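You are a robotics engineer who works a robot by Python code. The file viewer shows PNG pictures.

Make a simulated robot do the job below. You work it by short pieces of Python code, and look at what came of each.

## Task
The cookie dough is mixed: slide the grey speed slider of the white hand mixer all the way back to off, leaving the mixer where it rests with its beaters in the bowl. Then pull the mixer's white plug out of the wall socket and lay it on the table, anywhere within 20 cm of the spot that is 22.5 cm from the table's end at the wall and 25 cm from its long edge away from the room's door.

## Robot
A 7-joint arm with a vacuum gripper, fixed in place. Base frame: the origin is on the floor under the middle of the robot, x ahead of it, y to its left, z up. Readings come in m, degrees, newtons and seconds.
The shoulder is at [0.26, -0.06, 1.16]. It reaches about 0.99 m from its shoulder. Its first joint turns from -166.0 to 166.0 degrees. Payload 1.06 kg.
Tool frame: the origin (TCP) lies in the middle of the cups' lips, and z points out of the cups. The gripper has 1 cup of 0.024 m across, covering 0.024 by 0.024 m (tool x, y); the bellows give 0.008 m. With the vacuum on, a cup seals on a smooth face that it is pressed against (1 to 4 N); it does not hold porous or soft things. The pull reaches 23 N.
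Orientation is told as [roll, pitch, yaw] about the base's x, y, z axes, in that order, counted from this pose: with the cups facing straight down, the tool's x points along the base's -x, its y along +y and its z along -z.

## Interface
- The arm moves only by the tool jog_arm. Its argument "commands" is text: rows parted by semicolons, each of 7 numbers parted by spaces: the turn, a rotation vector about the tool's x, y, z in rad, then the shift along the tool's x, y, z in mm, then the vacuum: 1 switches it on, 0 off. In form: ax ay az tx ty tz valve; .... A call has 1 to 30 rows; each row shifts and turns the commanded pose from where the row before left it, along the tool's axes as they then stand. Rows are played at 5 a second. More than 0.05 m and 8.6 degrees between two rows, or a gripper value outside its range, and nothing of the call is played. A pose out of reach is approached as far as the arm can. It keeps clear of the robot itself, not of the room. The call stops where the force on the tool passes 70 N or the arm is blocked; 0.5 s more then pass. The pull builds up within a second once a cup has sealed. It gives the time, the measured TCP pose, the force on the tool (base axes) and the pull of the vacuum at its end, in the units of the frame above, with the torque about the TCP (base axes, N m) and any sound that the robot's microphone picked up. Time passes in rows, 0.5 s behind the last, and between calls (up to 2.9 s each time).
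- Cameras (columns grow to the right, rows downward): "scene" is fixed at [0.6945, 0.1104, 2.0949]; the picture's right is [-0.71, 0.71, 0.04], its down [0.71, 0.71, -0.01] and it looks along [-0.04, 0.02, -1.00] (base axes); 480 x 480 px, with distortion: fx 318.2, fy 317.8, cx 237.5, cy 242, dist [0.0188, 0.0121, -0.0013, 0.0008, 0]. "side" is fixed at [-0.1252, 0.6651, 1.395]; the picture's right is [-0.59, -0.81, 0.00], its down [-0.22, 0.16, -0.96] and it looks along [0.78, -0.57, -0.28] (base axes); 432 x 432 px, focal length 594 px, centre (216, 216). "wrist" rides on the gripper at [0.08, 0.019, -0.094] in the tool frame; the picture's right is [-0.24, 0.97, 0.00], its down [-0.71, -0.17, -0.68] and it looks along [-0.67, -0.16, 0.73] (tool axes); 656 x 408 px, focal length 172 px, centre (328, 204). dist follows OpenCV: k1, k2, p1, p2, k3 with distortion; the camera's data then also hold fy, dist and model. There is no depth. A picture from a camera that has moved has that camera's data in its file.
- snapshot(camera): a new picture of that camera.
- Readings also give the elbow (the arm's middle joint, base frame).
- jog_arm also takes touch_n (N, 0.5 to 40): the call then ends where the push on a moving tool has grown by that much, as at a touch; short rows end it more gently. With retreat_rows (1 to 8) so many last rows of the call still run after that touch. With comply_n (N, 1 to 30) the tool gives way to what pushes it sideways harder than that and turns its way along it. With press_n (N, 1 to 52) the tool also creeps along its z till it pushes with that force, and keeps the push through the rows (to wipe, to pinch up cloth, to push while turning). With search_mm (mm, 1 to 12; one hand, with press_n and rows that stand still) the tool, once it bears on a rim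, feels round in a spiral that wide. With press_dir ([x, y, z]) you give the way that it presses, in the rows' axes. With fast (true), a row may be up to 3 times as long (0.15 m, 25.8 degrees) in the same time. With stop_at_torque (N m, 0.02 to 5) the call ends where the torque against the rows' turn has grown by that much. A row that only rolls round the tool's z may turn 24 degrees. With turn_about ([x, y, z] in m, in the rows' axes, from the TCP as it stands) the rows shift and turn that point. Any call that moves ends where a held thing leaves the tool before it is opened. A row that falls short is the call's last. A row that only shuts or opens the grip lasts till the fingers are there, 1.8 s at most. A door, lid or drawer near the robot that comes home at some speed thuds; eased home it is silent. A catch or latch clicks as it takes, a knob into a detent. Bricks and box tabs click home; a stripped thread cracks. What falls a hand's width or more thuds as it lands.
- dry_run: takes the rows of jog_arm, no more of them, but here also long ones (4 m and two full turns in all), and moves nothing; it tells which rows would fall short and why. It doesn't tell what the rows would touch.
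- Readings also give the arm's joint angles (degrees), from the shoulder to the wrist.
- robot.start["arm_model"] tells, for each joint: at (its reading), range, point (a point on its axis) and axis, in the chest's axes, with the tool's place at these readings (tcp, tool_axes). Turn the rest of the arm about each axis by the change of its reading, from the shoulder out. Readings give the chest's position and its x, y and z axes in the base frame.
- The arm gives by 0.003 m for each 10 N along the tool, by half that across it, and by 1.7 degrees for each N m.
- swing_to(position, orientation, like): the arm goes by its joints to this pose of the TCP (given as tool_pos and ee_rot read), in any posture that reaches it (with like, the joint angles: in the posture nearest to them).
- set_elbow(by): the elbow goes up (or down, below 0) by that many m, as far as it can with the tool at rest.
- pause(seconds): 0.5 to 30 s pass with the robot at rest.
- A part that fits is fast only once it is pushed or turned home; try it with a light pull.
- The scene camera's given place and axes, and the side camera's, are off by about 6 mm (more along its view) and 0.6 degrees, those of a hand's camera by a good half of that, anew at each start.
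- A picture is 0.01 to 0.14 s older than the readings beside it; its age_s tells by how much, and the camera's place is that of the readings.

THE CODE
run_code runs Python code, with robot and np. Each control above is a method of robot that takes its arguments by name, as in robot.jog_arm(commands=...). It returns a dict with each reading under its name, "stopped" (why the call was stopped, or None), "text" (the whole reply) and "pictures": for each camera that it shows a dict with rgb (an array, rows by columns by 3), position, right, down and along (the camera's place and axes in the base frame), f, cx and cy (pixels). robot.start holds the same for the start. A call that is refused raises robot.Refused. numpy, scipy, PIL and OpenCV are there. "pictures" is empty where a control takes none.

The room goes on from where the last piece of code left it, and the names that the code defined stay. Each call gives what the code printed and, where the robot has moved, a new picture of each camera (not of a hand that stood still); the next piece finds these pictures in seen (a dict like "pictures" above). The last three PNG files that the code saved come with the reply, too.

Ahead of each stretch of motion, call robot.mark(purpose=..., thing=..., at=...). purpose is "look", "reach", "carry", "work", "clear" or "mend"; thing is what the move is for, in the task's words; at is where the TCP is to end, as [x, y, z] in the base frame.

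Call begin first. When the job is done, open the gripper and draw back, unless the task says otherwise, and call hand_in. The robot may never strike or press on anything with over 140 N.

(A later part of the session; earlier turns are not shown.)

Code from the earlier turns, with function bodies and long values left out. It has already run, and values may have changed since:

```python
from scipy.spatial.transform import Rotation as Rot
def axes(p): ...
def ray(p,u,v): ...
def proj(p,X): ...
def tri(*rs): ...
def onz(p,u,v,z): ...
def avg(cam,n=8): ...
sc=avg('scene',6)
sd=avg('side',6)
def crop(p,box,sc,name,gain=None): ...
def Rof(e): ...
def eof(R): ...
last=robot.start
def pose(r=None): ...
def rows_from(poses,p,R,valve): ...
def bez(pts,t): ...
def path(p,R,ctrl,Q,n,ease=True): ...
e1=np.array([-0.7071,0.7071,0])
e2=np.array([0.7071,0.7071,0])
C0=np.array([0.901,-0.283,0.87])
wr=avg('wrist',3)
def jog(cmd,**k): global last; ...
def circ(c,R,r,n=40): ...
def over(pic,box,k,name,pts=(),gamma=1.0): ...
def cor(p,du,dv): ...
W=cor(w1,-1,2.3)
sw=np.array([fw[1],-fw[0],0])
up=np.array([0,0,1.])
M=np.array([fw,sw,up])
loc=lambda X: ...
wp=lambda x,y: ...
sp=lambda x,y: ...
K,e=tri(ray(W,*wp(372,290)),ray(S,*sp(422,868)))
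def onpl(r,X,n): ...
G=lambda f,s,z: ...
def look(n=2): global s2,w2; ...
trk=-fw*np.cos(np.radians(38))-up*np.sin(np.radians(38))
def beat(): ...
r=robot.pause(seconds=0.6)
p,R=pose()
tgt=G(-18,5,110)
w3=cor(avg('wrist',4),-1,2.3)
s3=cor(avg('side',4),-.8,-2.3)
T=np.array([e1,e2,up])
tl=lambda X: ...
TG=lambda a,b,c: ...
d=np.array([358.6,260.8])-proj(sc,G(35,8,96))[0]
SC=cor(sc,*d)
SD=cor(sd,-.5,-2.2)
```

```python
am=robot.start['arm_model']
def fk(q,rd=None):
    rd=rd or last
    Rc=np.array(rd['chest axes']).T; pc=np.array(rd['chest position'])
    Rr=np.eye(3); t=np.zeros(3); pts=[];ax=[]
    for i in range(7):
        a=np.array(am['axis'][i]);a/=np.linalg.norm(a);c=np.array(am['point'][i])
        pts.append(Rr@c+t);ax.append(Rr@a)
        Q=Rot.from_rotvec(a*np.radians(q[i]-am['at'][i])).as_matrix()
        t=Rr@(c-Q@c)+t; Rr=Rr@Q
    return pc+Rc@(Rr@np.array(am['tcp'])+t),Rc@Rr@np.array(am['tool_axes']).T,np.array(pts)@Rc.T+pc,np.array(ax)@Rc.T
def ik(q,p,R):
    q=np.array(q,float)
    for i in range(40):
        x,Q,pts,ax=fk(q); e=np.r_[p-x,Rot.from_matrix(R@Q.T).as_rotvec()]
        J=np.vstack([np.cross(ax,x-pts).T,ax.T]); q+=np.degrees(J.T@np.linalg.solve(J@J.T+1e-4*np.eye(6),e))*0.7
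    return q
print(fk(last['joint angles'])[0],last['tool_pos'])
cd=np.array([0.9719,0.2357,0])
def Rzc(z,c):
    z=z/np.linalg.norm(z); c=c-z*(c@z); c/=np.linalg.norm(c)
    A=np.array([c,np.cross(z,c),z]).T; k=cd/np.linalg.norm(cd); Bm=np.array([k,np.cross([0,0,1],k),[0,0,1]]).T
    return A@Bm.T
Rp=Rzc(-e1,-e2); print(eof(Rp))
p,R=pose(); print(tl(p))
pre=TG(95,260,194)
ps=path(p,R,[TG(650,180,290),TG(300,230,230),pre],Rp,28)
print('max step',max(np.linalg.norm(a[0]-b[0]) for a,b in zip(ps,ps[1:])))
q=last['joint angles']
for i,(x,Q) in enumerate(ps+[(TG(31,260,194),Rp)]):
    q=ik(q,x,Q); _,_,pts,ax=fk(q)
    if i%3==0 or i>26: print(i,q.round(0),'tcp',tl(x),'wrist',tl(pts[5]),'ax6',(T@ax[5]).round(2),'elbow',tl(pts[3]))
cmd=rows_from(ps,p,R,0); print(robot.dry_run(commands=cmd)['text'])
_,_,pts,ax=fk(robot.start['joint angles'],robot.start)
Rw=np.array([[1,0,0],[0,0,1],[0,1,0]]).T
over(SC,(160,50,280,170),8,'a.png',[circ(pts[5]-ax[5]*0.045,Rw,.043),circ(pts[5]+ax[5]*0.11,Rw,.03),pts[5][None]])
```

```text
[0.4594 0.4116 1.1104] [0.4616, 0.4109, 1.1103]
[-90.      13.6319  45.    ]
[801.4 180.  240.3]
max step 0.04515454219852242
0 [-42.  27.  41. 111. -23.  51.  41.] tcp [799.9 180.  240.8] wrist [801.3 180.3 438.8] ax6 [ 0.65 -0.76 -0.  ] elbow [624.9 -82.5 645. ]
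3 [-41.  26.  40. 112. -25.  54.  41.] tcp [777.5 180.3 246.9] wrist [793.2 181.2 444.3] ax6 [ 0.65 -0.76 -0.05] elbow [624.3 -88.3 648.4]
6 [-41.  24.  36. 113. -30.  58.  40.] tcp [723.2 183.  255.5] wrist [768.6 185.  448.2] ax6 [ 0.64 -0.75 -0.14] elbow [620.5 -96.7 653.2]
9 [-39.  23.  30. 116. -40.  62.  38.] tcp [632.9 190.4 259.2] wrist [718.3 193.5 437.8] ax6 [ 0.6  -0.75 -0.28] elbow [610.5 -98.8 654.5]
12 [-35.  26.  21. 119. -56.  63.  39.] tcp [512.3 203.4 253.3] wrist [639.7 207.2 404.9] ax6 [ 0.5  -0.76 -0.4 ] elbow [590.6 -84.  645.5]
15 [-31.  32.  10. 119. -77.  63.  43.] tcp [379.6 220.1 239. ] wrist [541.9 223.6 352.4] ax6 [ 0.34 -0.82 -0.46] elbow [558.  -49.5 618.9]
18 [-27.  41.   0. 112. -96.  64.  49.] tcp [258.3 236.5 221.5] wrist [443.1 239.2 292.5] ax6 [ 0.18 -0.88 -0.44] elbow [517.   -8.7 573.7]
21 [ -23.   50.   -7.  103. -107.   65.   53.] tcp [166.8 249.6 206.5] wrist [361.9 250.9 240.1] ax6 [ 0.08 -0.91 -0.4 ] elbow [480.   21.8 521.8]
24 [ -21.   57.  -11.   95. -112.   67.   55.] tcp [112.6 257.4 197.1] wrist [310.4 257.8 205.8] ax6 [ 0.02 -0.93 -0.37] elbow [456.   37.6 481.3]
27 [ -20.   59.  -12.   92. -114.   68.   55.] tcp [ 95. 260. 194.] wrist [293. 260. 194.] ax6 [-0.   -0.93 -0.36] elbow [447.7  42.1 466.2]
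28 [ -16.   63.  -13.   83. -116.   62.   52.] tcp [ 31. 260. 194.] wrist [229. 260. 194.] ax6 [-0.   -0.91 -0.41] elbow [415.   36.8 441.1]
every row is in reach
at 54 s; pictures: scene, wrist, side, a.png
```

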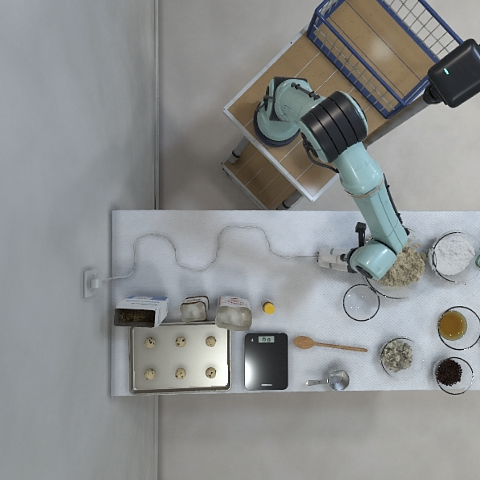

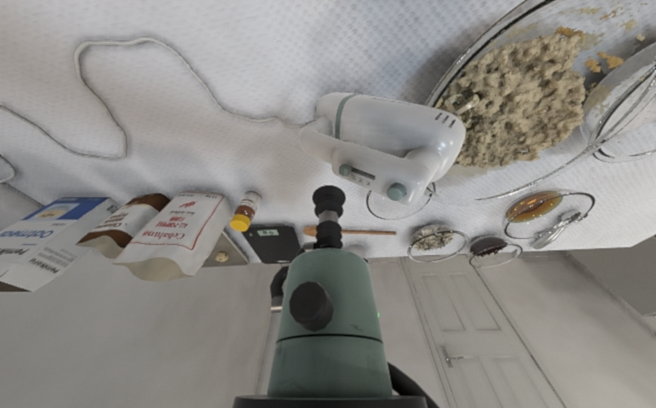

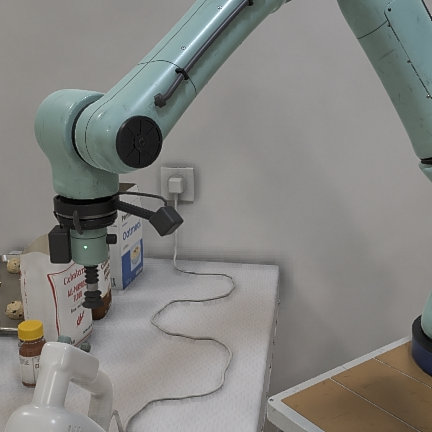

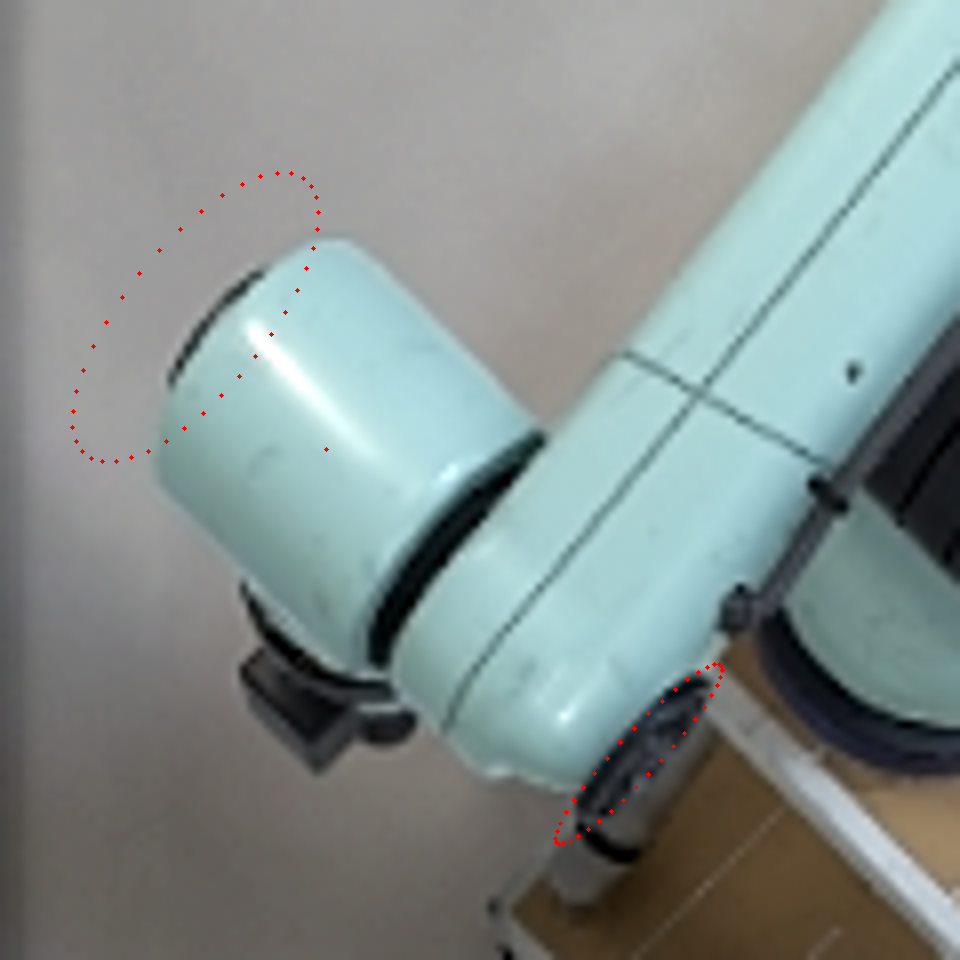

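```python
robot.mark(purpose='reach',thing="mixer's white plug",at=[float(x) for x in pre])
jog(cmd)
p,R=pose(); print(tl(p),T@R)
w4=avg('wrist',5); c4=cor(avg('scene',5),*d); s4=cor(avg('side',2),-.5,-2.2)
print(proj(w4,p))
over(cor(w4,-1,2.3),(278,115,378,215),10,'a.png',[circ(p,R,.012)])
over(c4,(75,250,165,320),12,'b.png',[circ(p,R,.012)])
```

```text
time_s: 59.5
tool_pos: [1.0172, -0.0313, 1.063]
ee_rot: [-89.4, 13.5, 45.0]
force: [0.0, -0.6, 0.2]
torque: [0.0, -0.02, 0.0]
pull: 0.1
joint angles: [-20.8, 59.2, -12.3, 92.8, -113.4, 67.2, 55.4]
elbow: [0.6139, 0.0637, 1.34]
joints allow a turn about the tool's z of: [150.0, -230.0]
chest position: [0.2606, -0.0003, 1.1581]
chest axes: [[1.0, 0.0, -0.0013], [0.0, 1.0, -0.0001], [0.0013, 0.0001, 1.0]]
[ 95.8 260.1 193. ] [[-0.      0.0105 -0.9999]
 [-0.9724 -0.2334 -0.0024]
 [ 0.2334 -0.9723 -0.0102]]
[[327.5329 197.2495]]
at 60 s; pictures: scene, wrist, side, a.png, b.png
```

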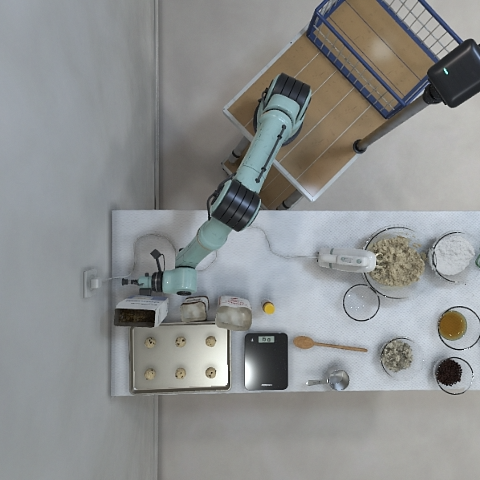

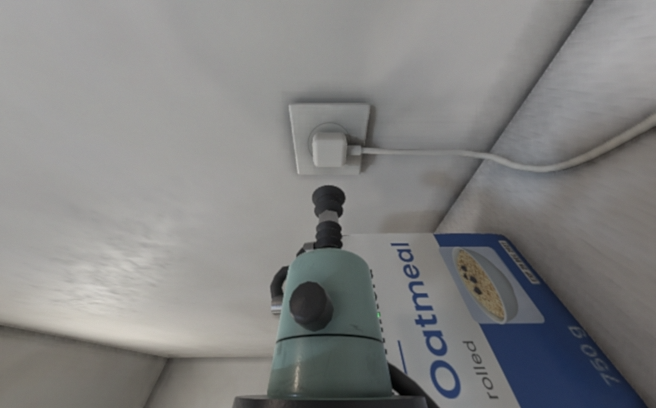

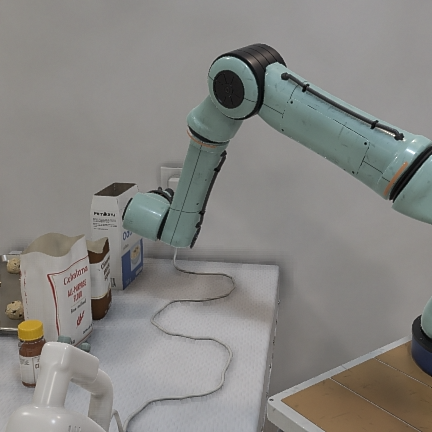

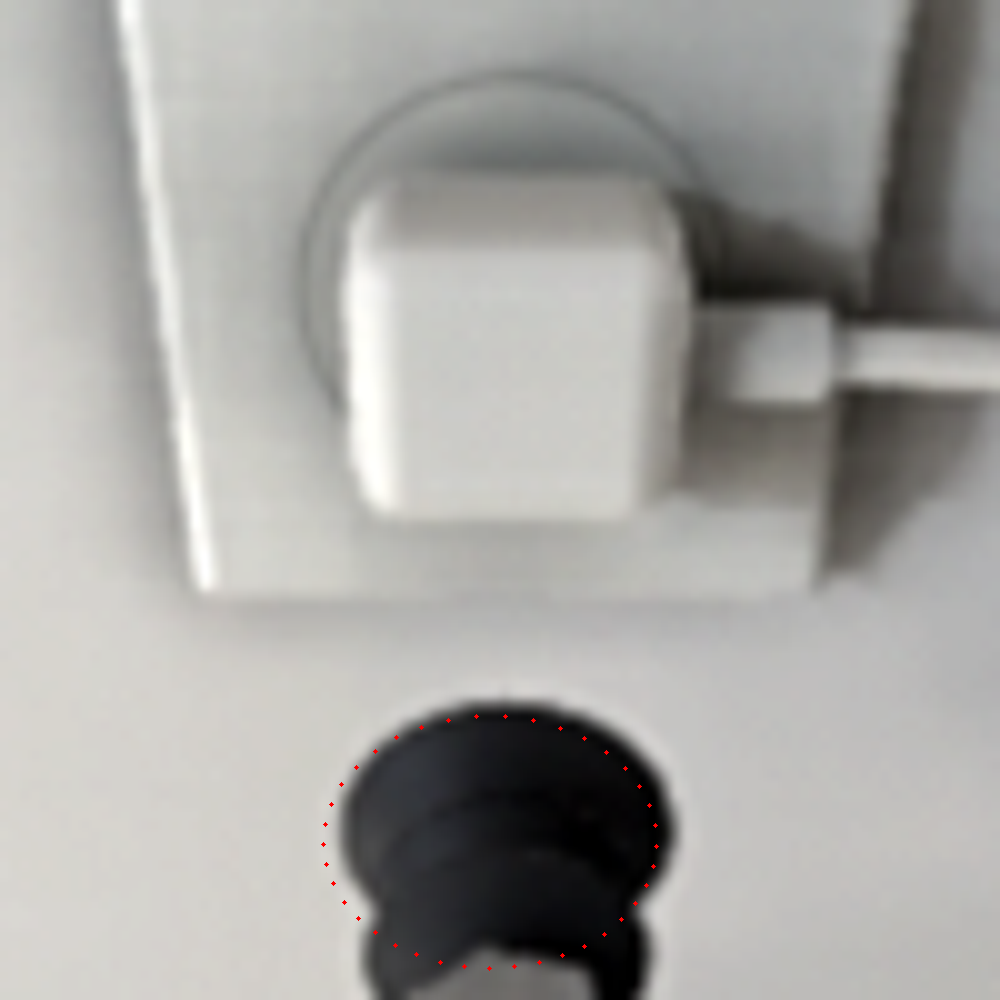

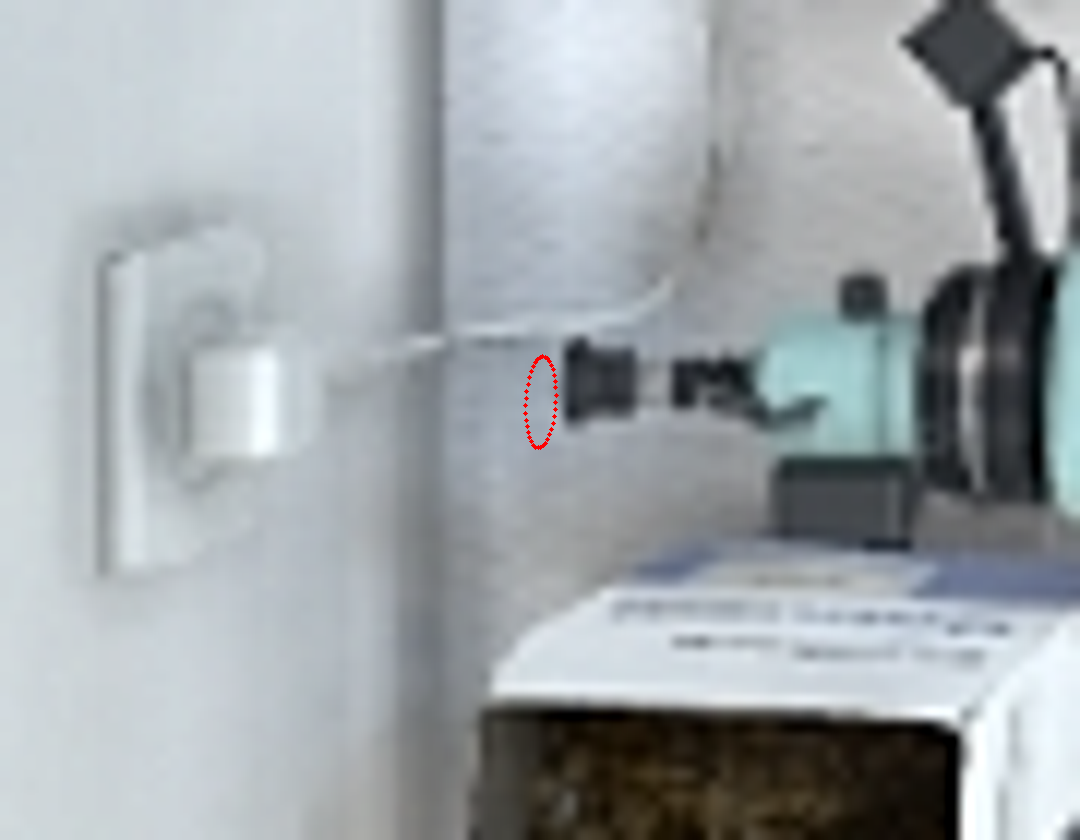

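```python
def wfix(w):
    return cor(w,*(np.array([328.3,198.1])-proj(w,pose()[0])[0]))
W4=wfix(w4); C4=cor(c4,3.0,-1.7)
wq=lambda x,y:(278+x/10-.5,115+y/10-.5)
F,e=tri(ray(W4,*wq(515,388)),ray(C4,98.7,282.6)); print(tl(F),e)
F2,e=tri(ray(W4,*wq(515,388)),ray(SD,174.3,186.4)); print(tl(F2),e)
for x1 in (18,22,26,31):
    cs=[tl(onpl(ray(W4,*wq(*xy)),TG(x1,0,0),e1)) for xy in [(385,250),(648,250),(635,518),(398,518)]]
    print(x1,np.round(cs,1).tolist(),np.mean(cs,0))
over(W4,(280,95,380,185),11,'a.png')
over(C4,(80,265,140,300),18,'b.png',[circ(p,R,.012)])
```

```text
[ 20.8 263.4 191.7] [0.0005510304538753057, 0.000551030453875328]
[ 20.6 263.3 191.3] [0.0005645461213558119, 0.0005645461213558384]
18 [[18.0, 249.2, 204.8], [18.0, 249.3, 178.2], [18.0, 280.0, 178.0], [18.0, 279.9, 204.9]] [ 18.    264.6   191.475]
22 [[22.0, 247.6, 204.5], [22.0, 247.7, 178.6], [22.0, 277.6, 178.4], [22.0, 277.5, 204.6]] [ 22.    262.6   191.525]
26 [[26.0, 245.9, 204.3], [26.0, 246.0, 178.9], [26.0, 275.3, 178.8], [26.0, 275.1, 204.4]] [ 26.    260.575 191.6  ]
31 [[31.0, 243.9, 204.0], [31.0, 244.0, 179.4], [31.0, 272.3, 179.2], [31.0, 272.2, 204.0]] [ 31.   258.1  191.65]
at 60 s; pictures: a.png, b.png
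```

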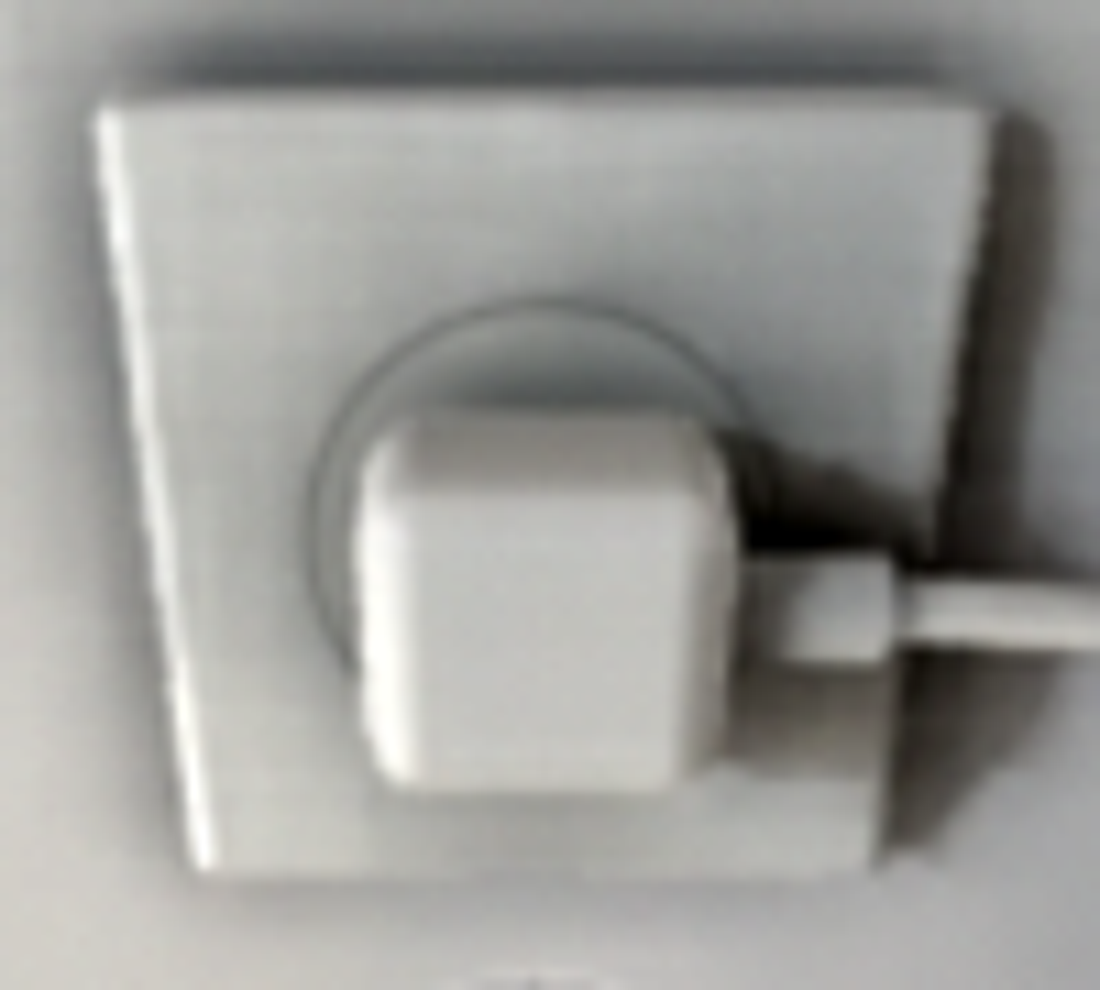

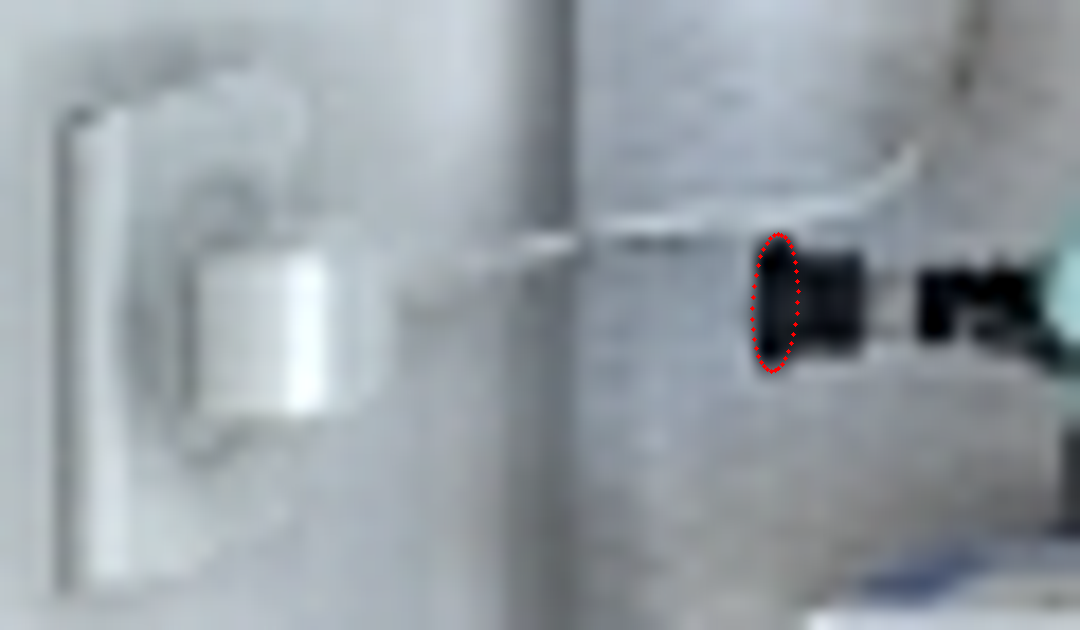

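```python
p,R=pose()
tgt=TG(43,263,191.5)
robot.mark(purpose='reach',thing="mixer's white plug",at=[float(x) for x in tgt])
jog(rows_from(path(p,R,[TG(65,263,191.5),tgt],Rp,6),p,R,0))
p,R=pose(); print(tl(p),T@R)
W5=wfix(avg('wrist',5)); C5=cor(avg('scene',5),d[0]+3,d[1]-1.7)
over(W5,(293,140,363,220),12,'a.png',[circ(p,R,.012),circ(TG(21.5,*tl(p)[1:]),R,.012)])
over(C5,(80,260,180,320),10,'b.png',[circ(p,R,.012)])
```

```text
time_s: 61.5
tool_pos: [1.0579, -0.0673, 1.0598]
ee_rot: [-90.4, 13.8, 44.9]
force: [-0.2, 0.3, 0.2]
torque: [-0.01, 0.03, 0.01]
pull: 0.1
joint angles: [-17.2, 63.1, -14.0, 84.5, -115.0, 63.3, 53.3]
elbow: [0.6296, 0.0437, 1.314]
joints allow a turn about the tool's z of: [150.0, -230.0]
chest position: [0.2613, 0.0008, 1.1592]
chest axes: [[1.0, -0.0001, -0.0013], [0.0001, 1.0, 0.0], [0.0013, 0.0, 1.0]]
[ 41.6 263.5 189.8] [[ 0.0017 -0.0066 -1.    ]
 [-0.9711 -0.2385 -0.0001]
 [ 0.2385 -0.9711  0.0068]]
at 62 s; pictures: scene, wrist, side, a.png, b.png
```

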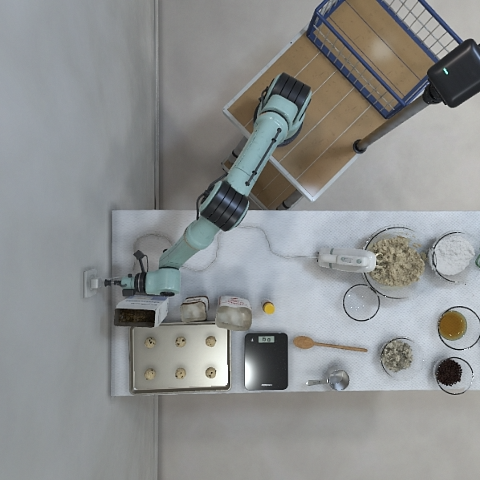

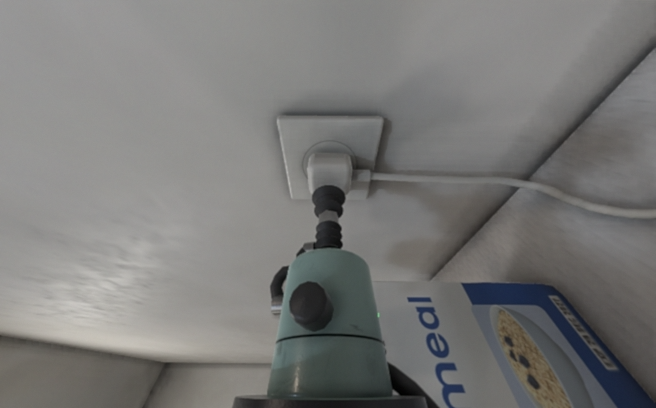

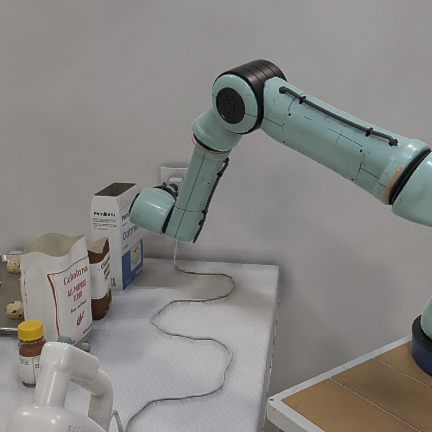

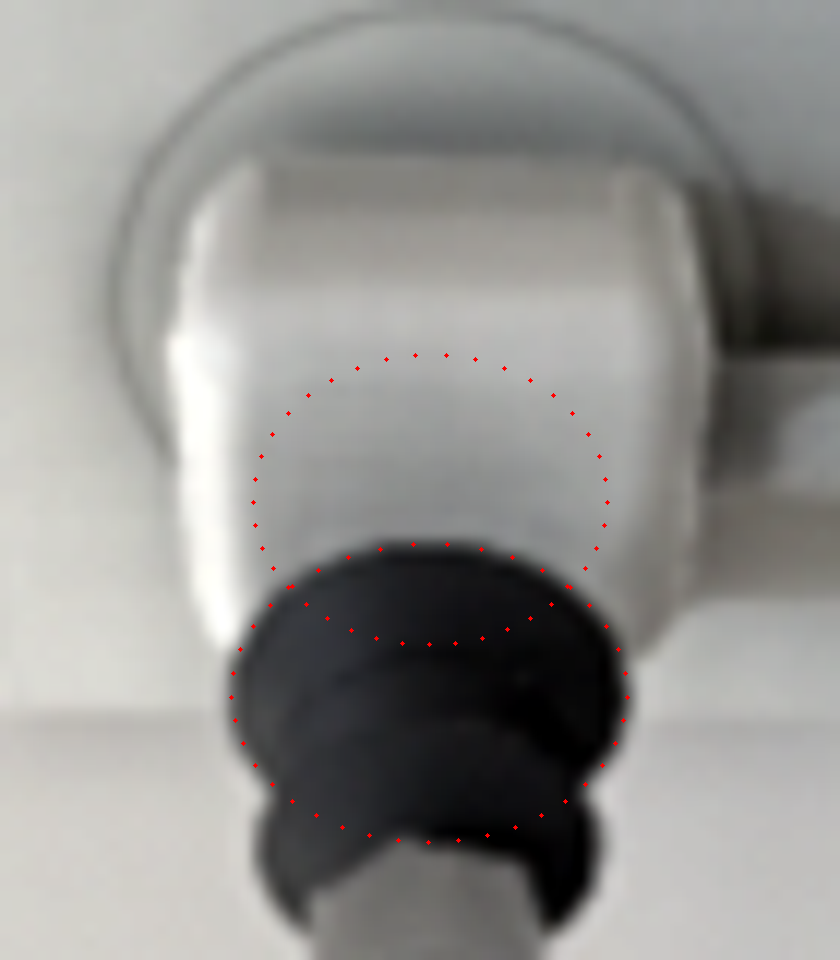

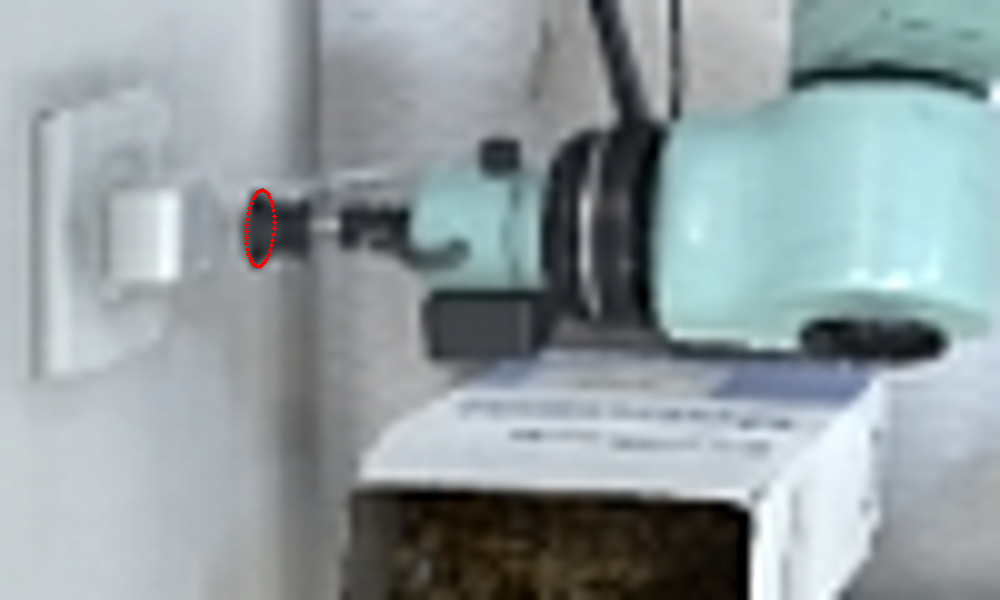

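```python
w5=lambda x,y:(293+x/12-.5,140+y/12-.5)
X,e=tri(ray(W4,*wq(516,250)),ray(W5,*w5(440,287))); print('near edge',tl(X),e)
X,e=tri(ray(C5,98.9,278.0),ray(W5,*w5(440,287))); print('near edge w scene',tl(X),e)
print('scene centre',tl(onz(C5,98.7,282.6,p[2])))
for x1 in (18,20,22): print(tl(onpl(ray(W5,*w5(440,287)),TG(x1,0,0),e1)))
# wall direction from plate corners and the floor/wall lines
def vdir(w,l1,l2):
    n1=np.cross(ray(w,*l1[0])[1],ray(w,*l1[1])[1]); n2=np.cross(ray(w,*l2[0])[1],ray(w,*l2[1])[1]); v=np.cross(n1,n2); return T@v/np.linalg.norm(v)
print(vdir(W5,((277.5,115),(291,198)),((655,48),(431,279))))
```

```text
near edge [ 13.4 251.2 190.4] [0.0011611919416650673, 0.001161191941664545]
near edge w scene [ 20.  248.7 189.1] [0.0010677774775487304, 0.0010677774775489234]
scene centre [ 20.3 264.1 189.8]
[ 18.  248.6 189.2]
[ 20.  247.5 189.2]
[ 22.  246.3 189.3]
[0.0116 0.9997 0.0192]
at 62 s; pictures: none, as the robot has not moved
```

```python
p,R=pose()
tgt=TG(12,263.5,189.4)
robot.mark(purpose='reach',thing="mixer's white plug",at=[float(x) for x in TG(17,263.5,189.4)])
ps=[(TG(x,263.5,189.4),R) for x in (37,32,28,25,23,21,19.5,18,16.5,15,13.5,12)]
jog(rows_from(ps,p,R,[0,0]+[1]*10),touch_n=3.0)
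print(tl(pose()[0]),T@np.array(last['force']))
last=robot.pause(seconds=0.8); print(last['pull'],T@np.array(last['mean force']))
W6=wfix(avg('wrist',2))
over(W6,(293,150,373,230),12,'a.png')
```

```text
time_s: 63.2
tool_pos: [1.0698, -0.0801, 1.0601]
ee_rot: [-90.4, 13.8, 44.8]
force: [0.4, -2.8, 0.5]
torque: [-0.01, -0.01, 0.01]
pull: 22.8
joint angles: [-15.9, 64.4, -14.4, 81.6, -115.1, 61.7, 52.3]
elbow: [0.6386, 0.0353, 1.3053]
joints allow a turn about the tool's z of: [150.0, -230.0]
chest position: [0.2606, 0.0006, 1.1591]
chest axes: [[1.0, -0.0001, -0.001], [0.0001, 1.0, -0.0006], [0.001, 0.0006, 1.0]]
stopped in row 6: the force on the tool changed by as much as was asked; the commanded pose now lies on the row's line, as far along as the tool got
[ 24.1 262.8 190.1] [-2.2627 -1.697   0.5   ]
23.1 [-2.8991 -1.9799  0.52  ]
at 64 s; pictures: scene, wrist, side, a.png
```

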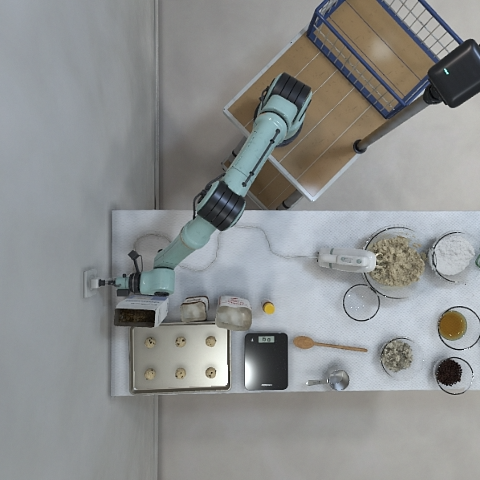

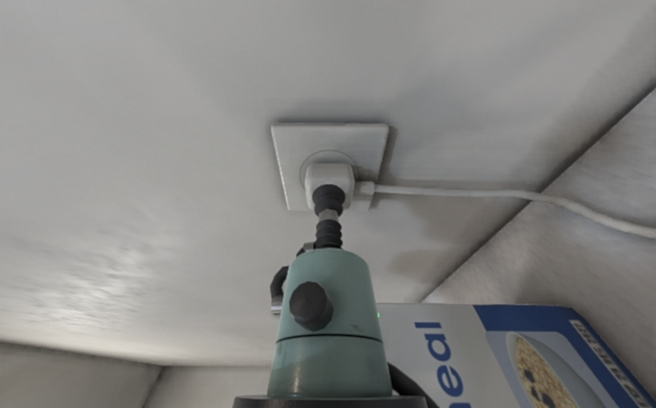

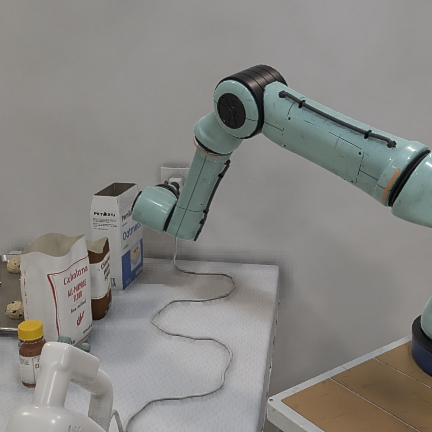

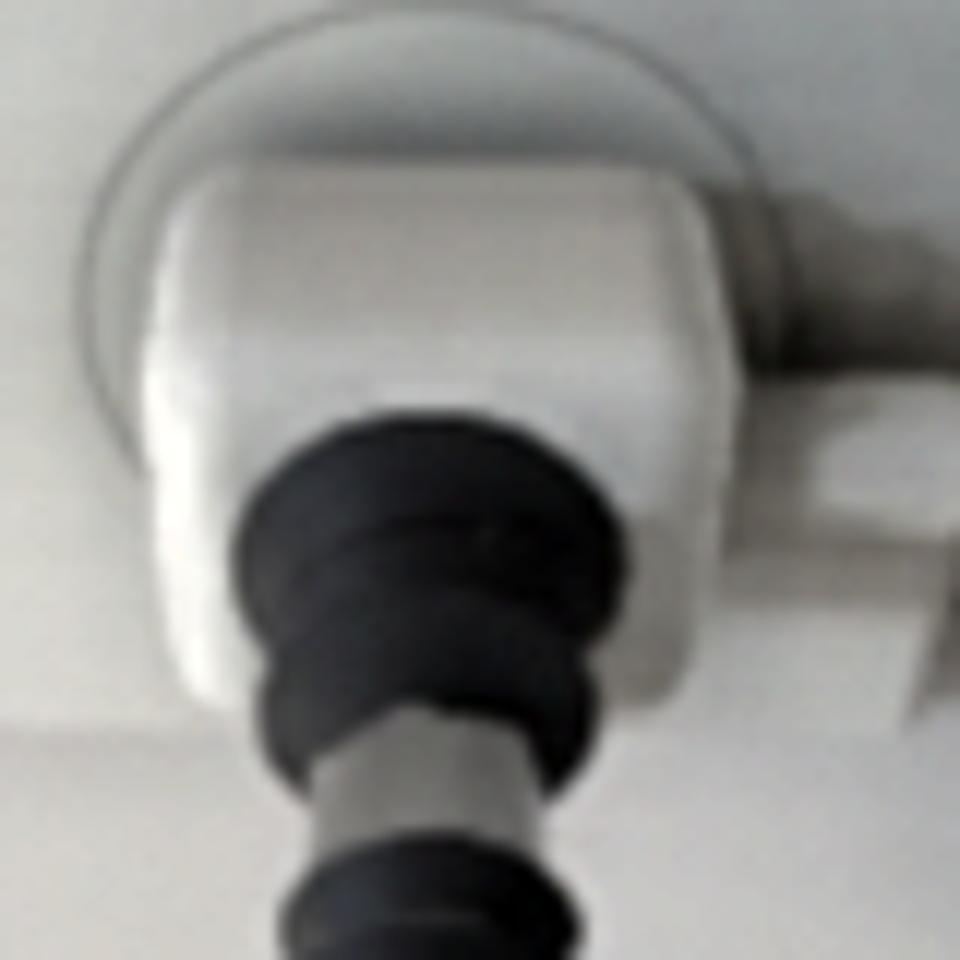

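```python
p,R=pose()
ds=np.cumsum([1,1.5,1.5,1.5,1.5,2,2,2,2.5,2.5,3,3,4,5,6,6,5])
ps=[(p+e1*x/1000-e2*min(x/4,1)*0.0006,R) for x in ds]
robot.mark(purpose='work',thing="mixer's white plug",at=[float(x) for x in ps[-1][0]])
jog(rows_from(ps,p,R,1))
print(tl(pose()[0]),T@np.array(last['force']))
W7=wfix(avg('wrist',3)); C7=cor(avg('scene',5),d[0]+3,d[1]-1.7)
over(W7,(273,100,403,230),7,'a.png')
over(C7,(80,260,150,305),15,'b.png')
```

```text
time_s: 68.5
tool_pos: [1.0327, -0.0431, 1.0609]
ee_rot: [-90.4, 13.8, 44.9]
force: [0.9, -0.4, -0.6]
torque: [-0.01, -0.01, 0.0]
pull: 23.4
joint angles: [-19.7, 61.2, -13.5, 89.2, -113.9, 65.9, 54.7]
elbow: [0.6198, 0.0581, 1.3252]
joints allow a turn about the tool's z of: [150.0, -230.0]
chest position: [0.2605, 0.0009, 1.1591]
chest axes: [[1.0, 0.0, -0.001], [0.0, 1.0, -0.0008], [0.001, 0.0008, 1.0]]
heard: pop
[ 76.5 262.8 190.9] [-0.9192  0.3535 -0.6   ]
at 69 s; pictures: scene, wrist, side, a.png, b.png
```

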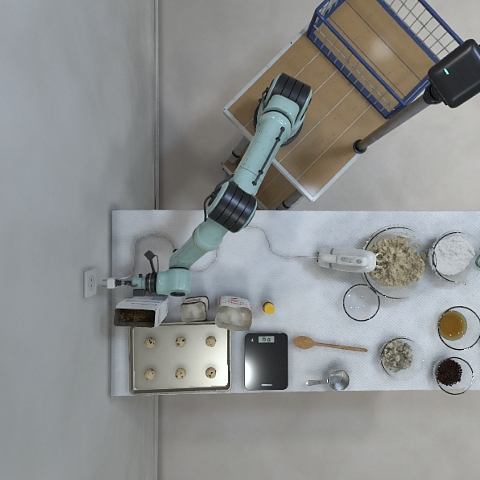

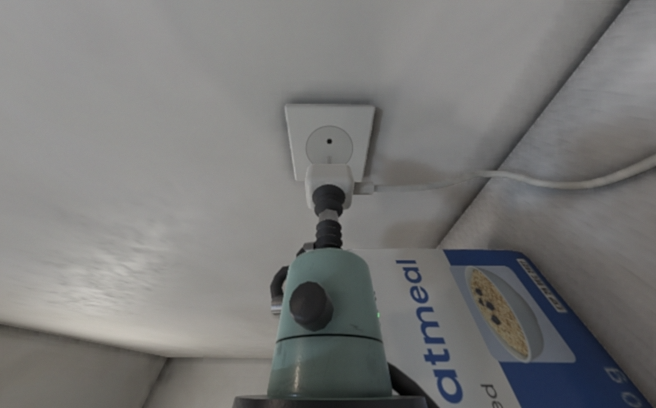

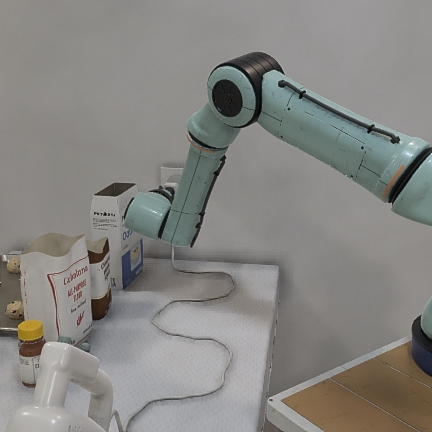

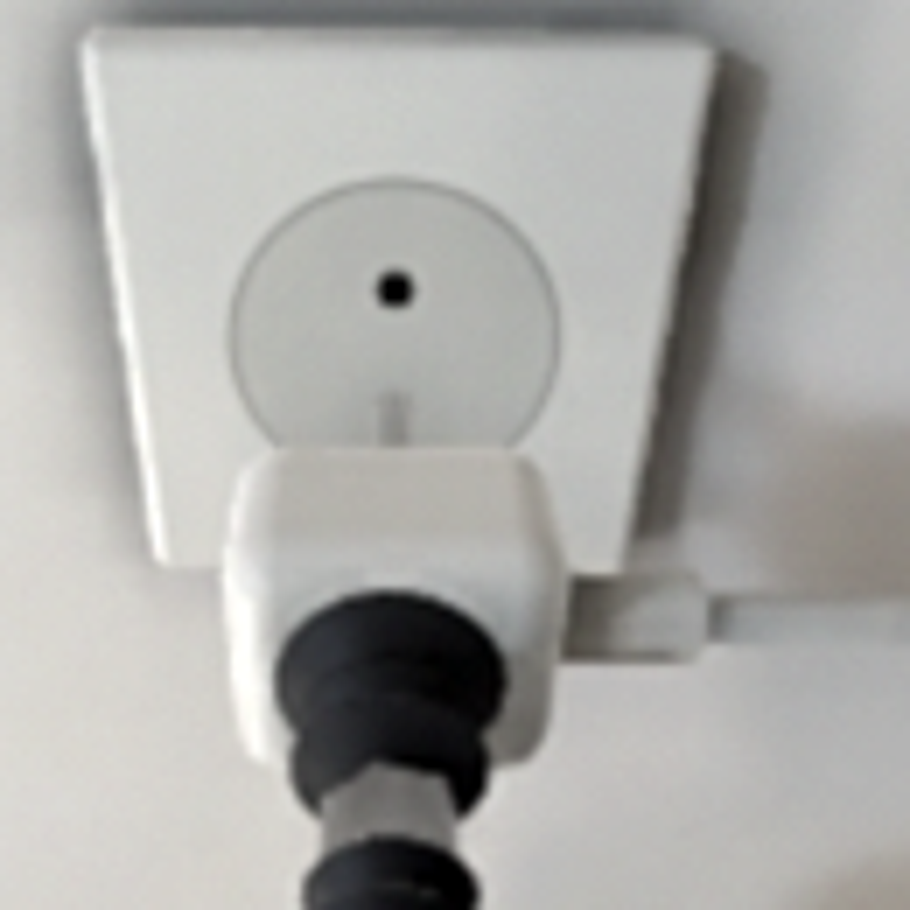

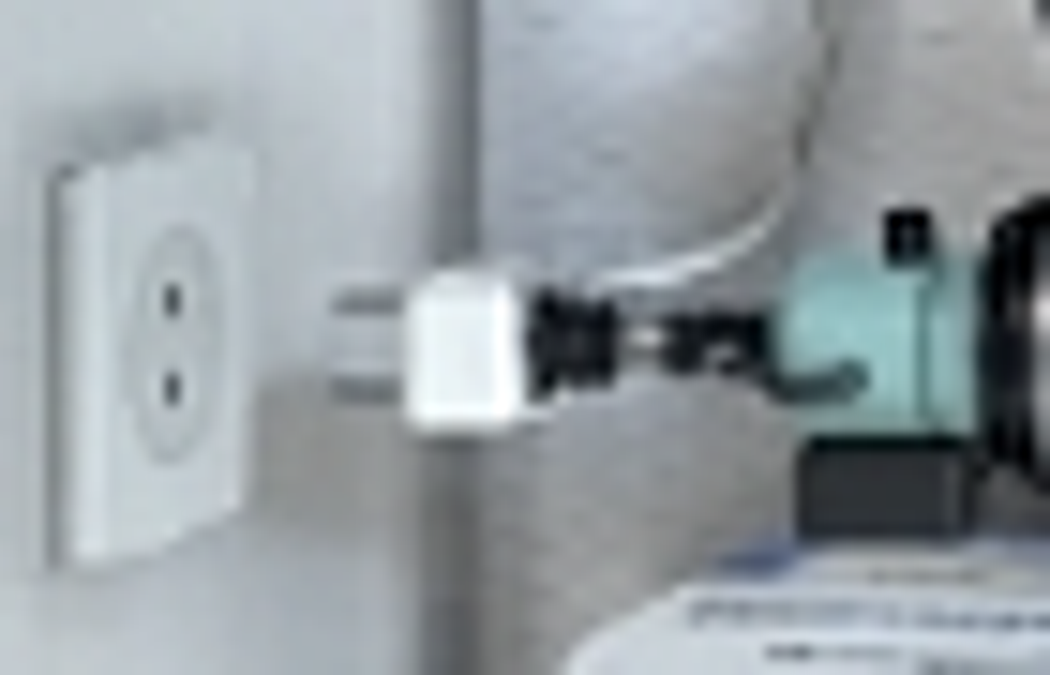

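```python
th=np.radians(30); yw=np.radians(12)
hd=-e1*np.cos(yw)+e2*np.sin(yw)
zl=hd*np.cos(th)-up*np.sin(th)
Rl=Rzc(zl,up)
p,R=pose()
above=TG(228,255,58)
ps=path(p,R,[TG(170,255,195),TG(228,255,140),above],Rl,21)
q=last['joint angles']
for i,(x,Q) in enumerate(ps+[(TG(228,255,22),Rl)]):
    q=ik(q,x,Q); _,_,pts,ax=fk(q)
    if i%3==0 or i>19: print(i,q.round(0),'tcp',tl(x),'wrist',tl(pts[5]),'cap',tl(pts[5]+.11*ax[5]),'elbow',tl(pts[3]))
print('stub dir',T@Rl@(Rp.T@-up))
cmd=rows_from(ps,p,R,1); print(robot.dry_run(commands=cmd)['text'])
print(max(np.degrees(np.linalg.norm([float(v) for v in r.split()[:3]])) for r in cmd.split(';')))
# table height from oat box foot, seen from two places
X,e=tri(ray(W4,501,234.5),ray(SD,143,270)); print(tl(X),e)
X,e=tri(ray(C7,111.5,210),ray(SD,279,265)); print(tl(X),e)
```

```text
0 [ -20.   61.  -14.   90. -114.   66.   54.] tcp [ 78.1 262.6 191. ] wrist [276.1 262.  189.9] cap [275.5 159.5 149.9] elbow [442.3  45.4 456.3]
3 [ -22.   59.  -14.   95. -116.   65.   50.] tcp [100.1 260.9 190.7] wrist [297.8 251.3 194.4] cap [293.4 147.  159.8] elbow [455.2  43.2 472.6]
6 [ -25.   55.  -15.  102. -120.   62.   40.] tcp [139.6 258.3 183.4] wrist [335.3 232.9 199.9] cap [323.7 126.7 174. ] elbow [477.2  39.3 496. ]
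9 [ -28.   52.  -16.  108. -123.   57.   26.] tcp [181.2 256.2 161.8] wrist [371.5 216.6 200. ] cap [352.8 109.7 181.9] elbow [498.8  37.5 511.2]
12 [ -31.   53.  -17.  111. -123.   50.    9.] tcp [211.2 255.2 126.9] wrist [393.1 210.  190.6] cap [371.1 103.  177.7] elbow [513.8  42.6 510.8]
15 [ -33.   55.  -18.  111. -121.   43.   -7.] tcp [224.9 255.   89.3] wrist [398.8 212.8 174.3] cap [377.8 105.3 163.9] elbow [522.4  53.2 497.5]
18 [ -34.   57.  -20.  109. -119.   39.  -17.] tcp [227.9 255.   63.4] wrist [396.6 218.  160.2] cap [378.5 109.9 150.5] elbow [526.5  62.4 483.1]
20 [ -34.   58.  -20.  109. -118.   38.  -19.] tcp [228. 255.  58.] wrist [395.7 219.3 157.1] cap [378.4 111.1 147.3] elbow [527.3  64.5 479.7]
21 [ -33.   62.  -19.  107. -119.   39.  -17.] tcp [228. 255.  22.] wrist [395.7 219.3 121.1] cap [375.7 111.2 116. ] elbow [520.5  76.3 451.6]
stub dir [-0.2079 -0.9781 -0.    ]
every row is in reach
7.269717269862117
[ 69.5 338.2 -10.3] [0.0032534086380910845, 0.0032534086380912016]
[-11.9   9.3 -10.9] [0.003839386326804826, 0.003839386326805027]
at 69 s; pictures: scene, wrist, side
```

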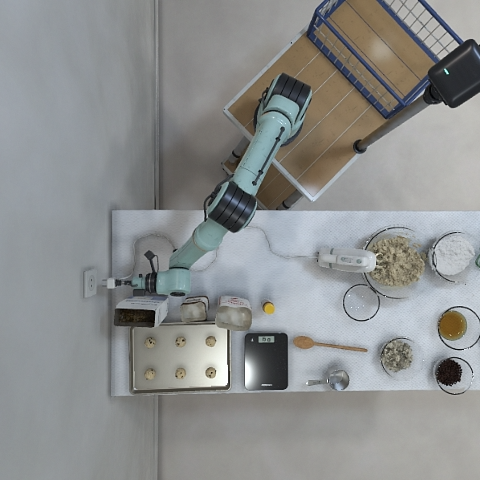

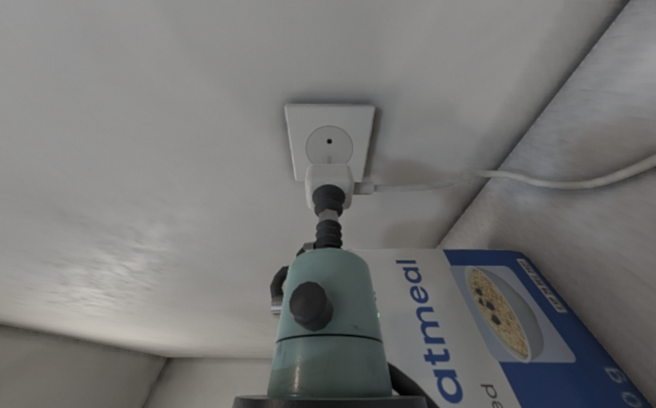

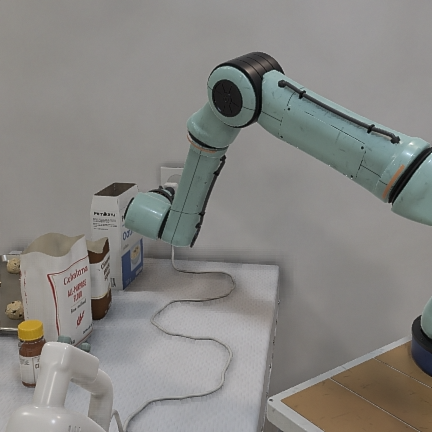

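```python
robot.mark(purpose='carry',thing="mixer's white plug",at=[float(x) for x in above])
jog(cmd)
print(tl(pose()[0]),T@np.array(last['force']))
W8=wfix(avg('wrist',2)); C8=cor(avg('scene',3),d[0]+3,d[1]-1.7); S8=cor(avg('side',3),-.5,-2.2)
over(S8,(90,210,270,350),6,'a.png')
over(C8,(100,210,260,330),7,'b.png')
```

```text
time_s: 73.2
tool_pos: [0.9211, 0.0578, 0.9276]
ee_rot: [21.9, 57.6, 172.4]
force: [0.0, 1.5, -0.3]
torque: [0.0, -0.01, 0.03]
pull: 23.0
joint angles: [-33.7, 57.5, -19.7, 108.7, -118.0, 38.2, -19.3]
elbow: [0.5758, 0.1339, 1.3519]
joints allow a turn about the tool's z of: [250.0, -210.0]
chest position: [0.2602, 0.0007, 1.1592]
chest axes: [[1.0, 0.0, -0.0007], [0.0, 1.0, -0.0007], [0.0007, 0.0007, 1.0]]
[226.8 255.2  57.6] [ 1.0606  1.0606 -0.3   ]
at 73 s; pictures: scene, wrist, side, a.png, b.png
```

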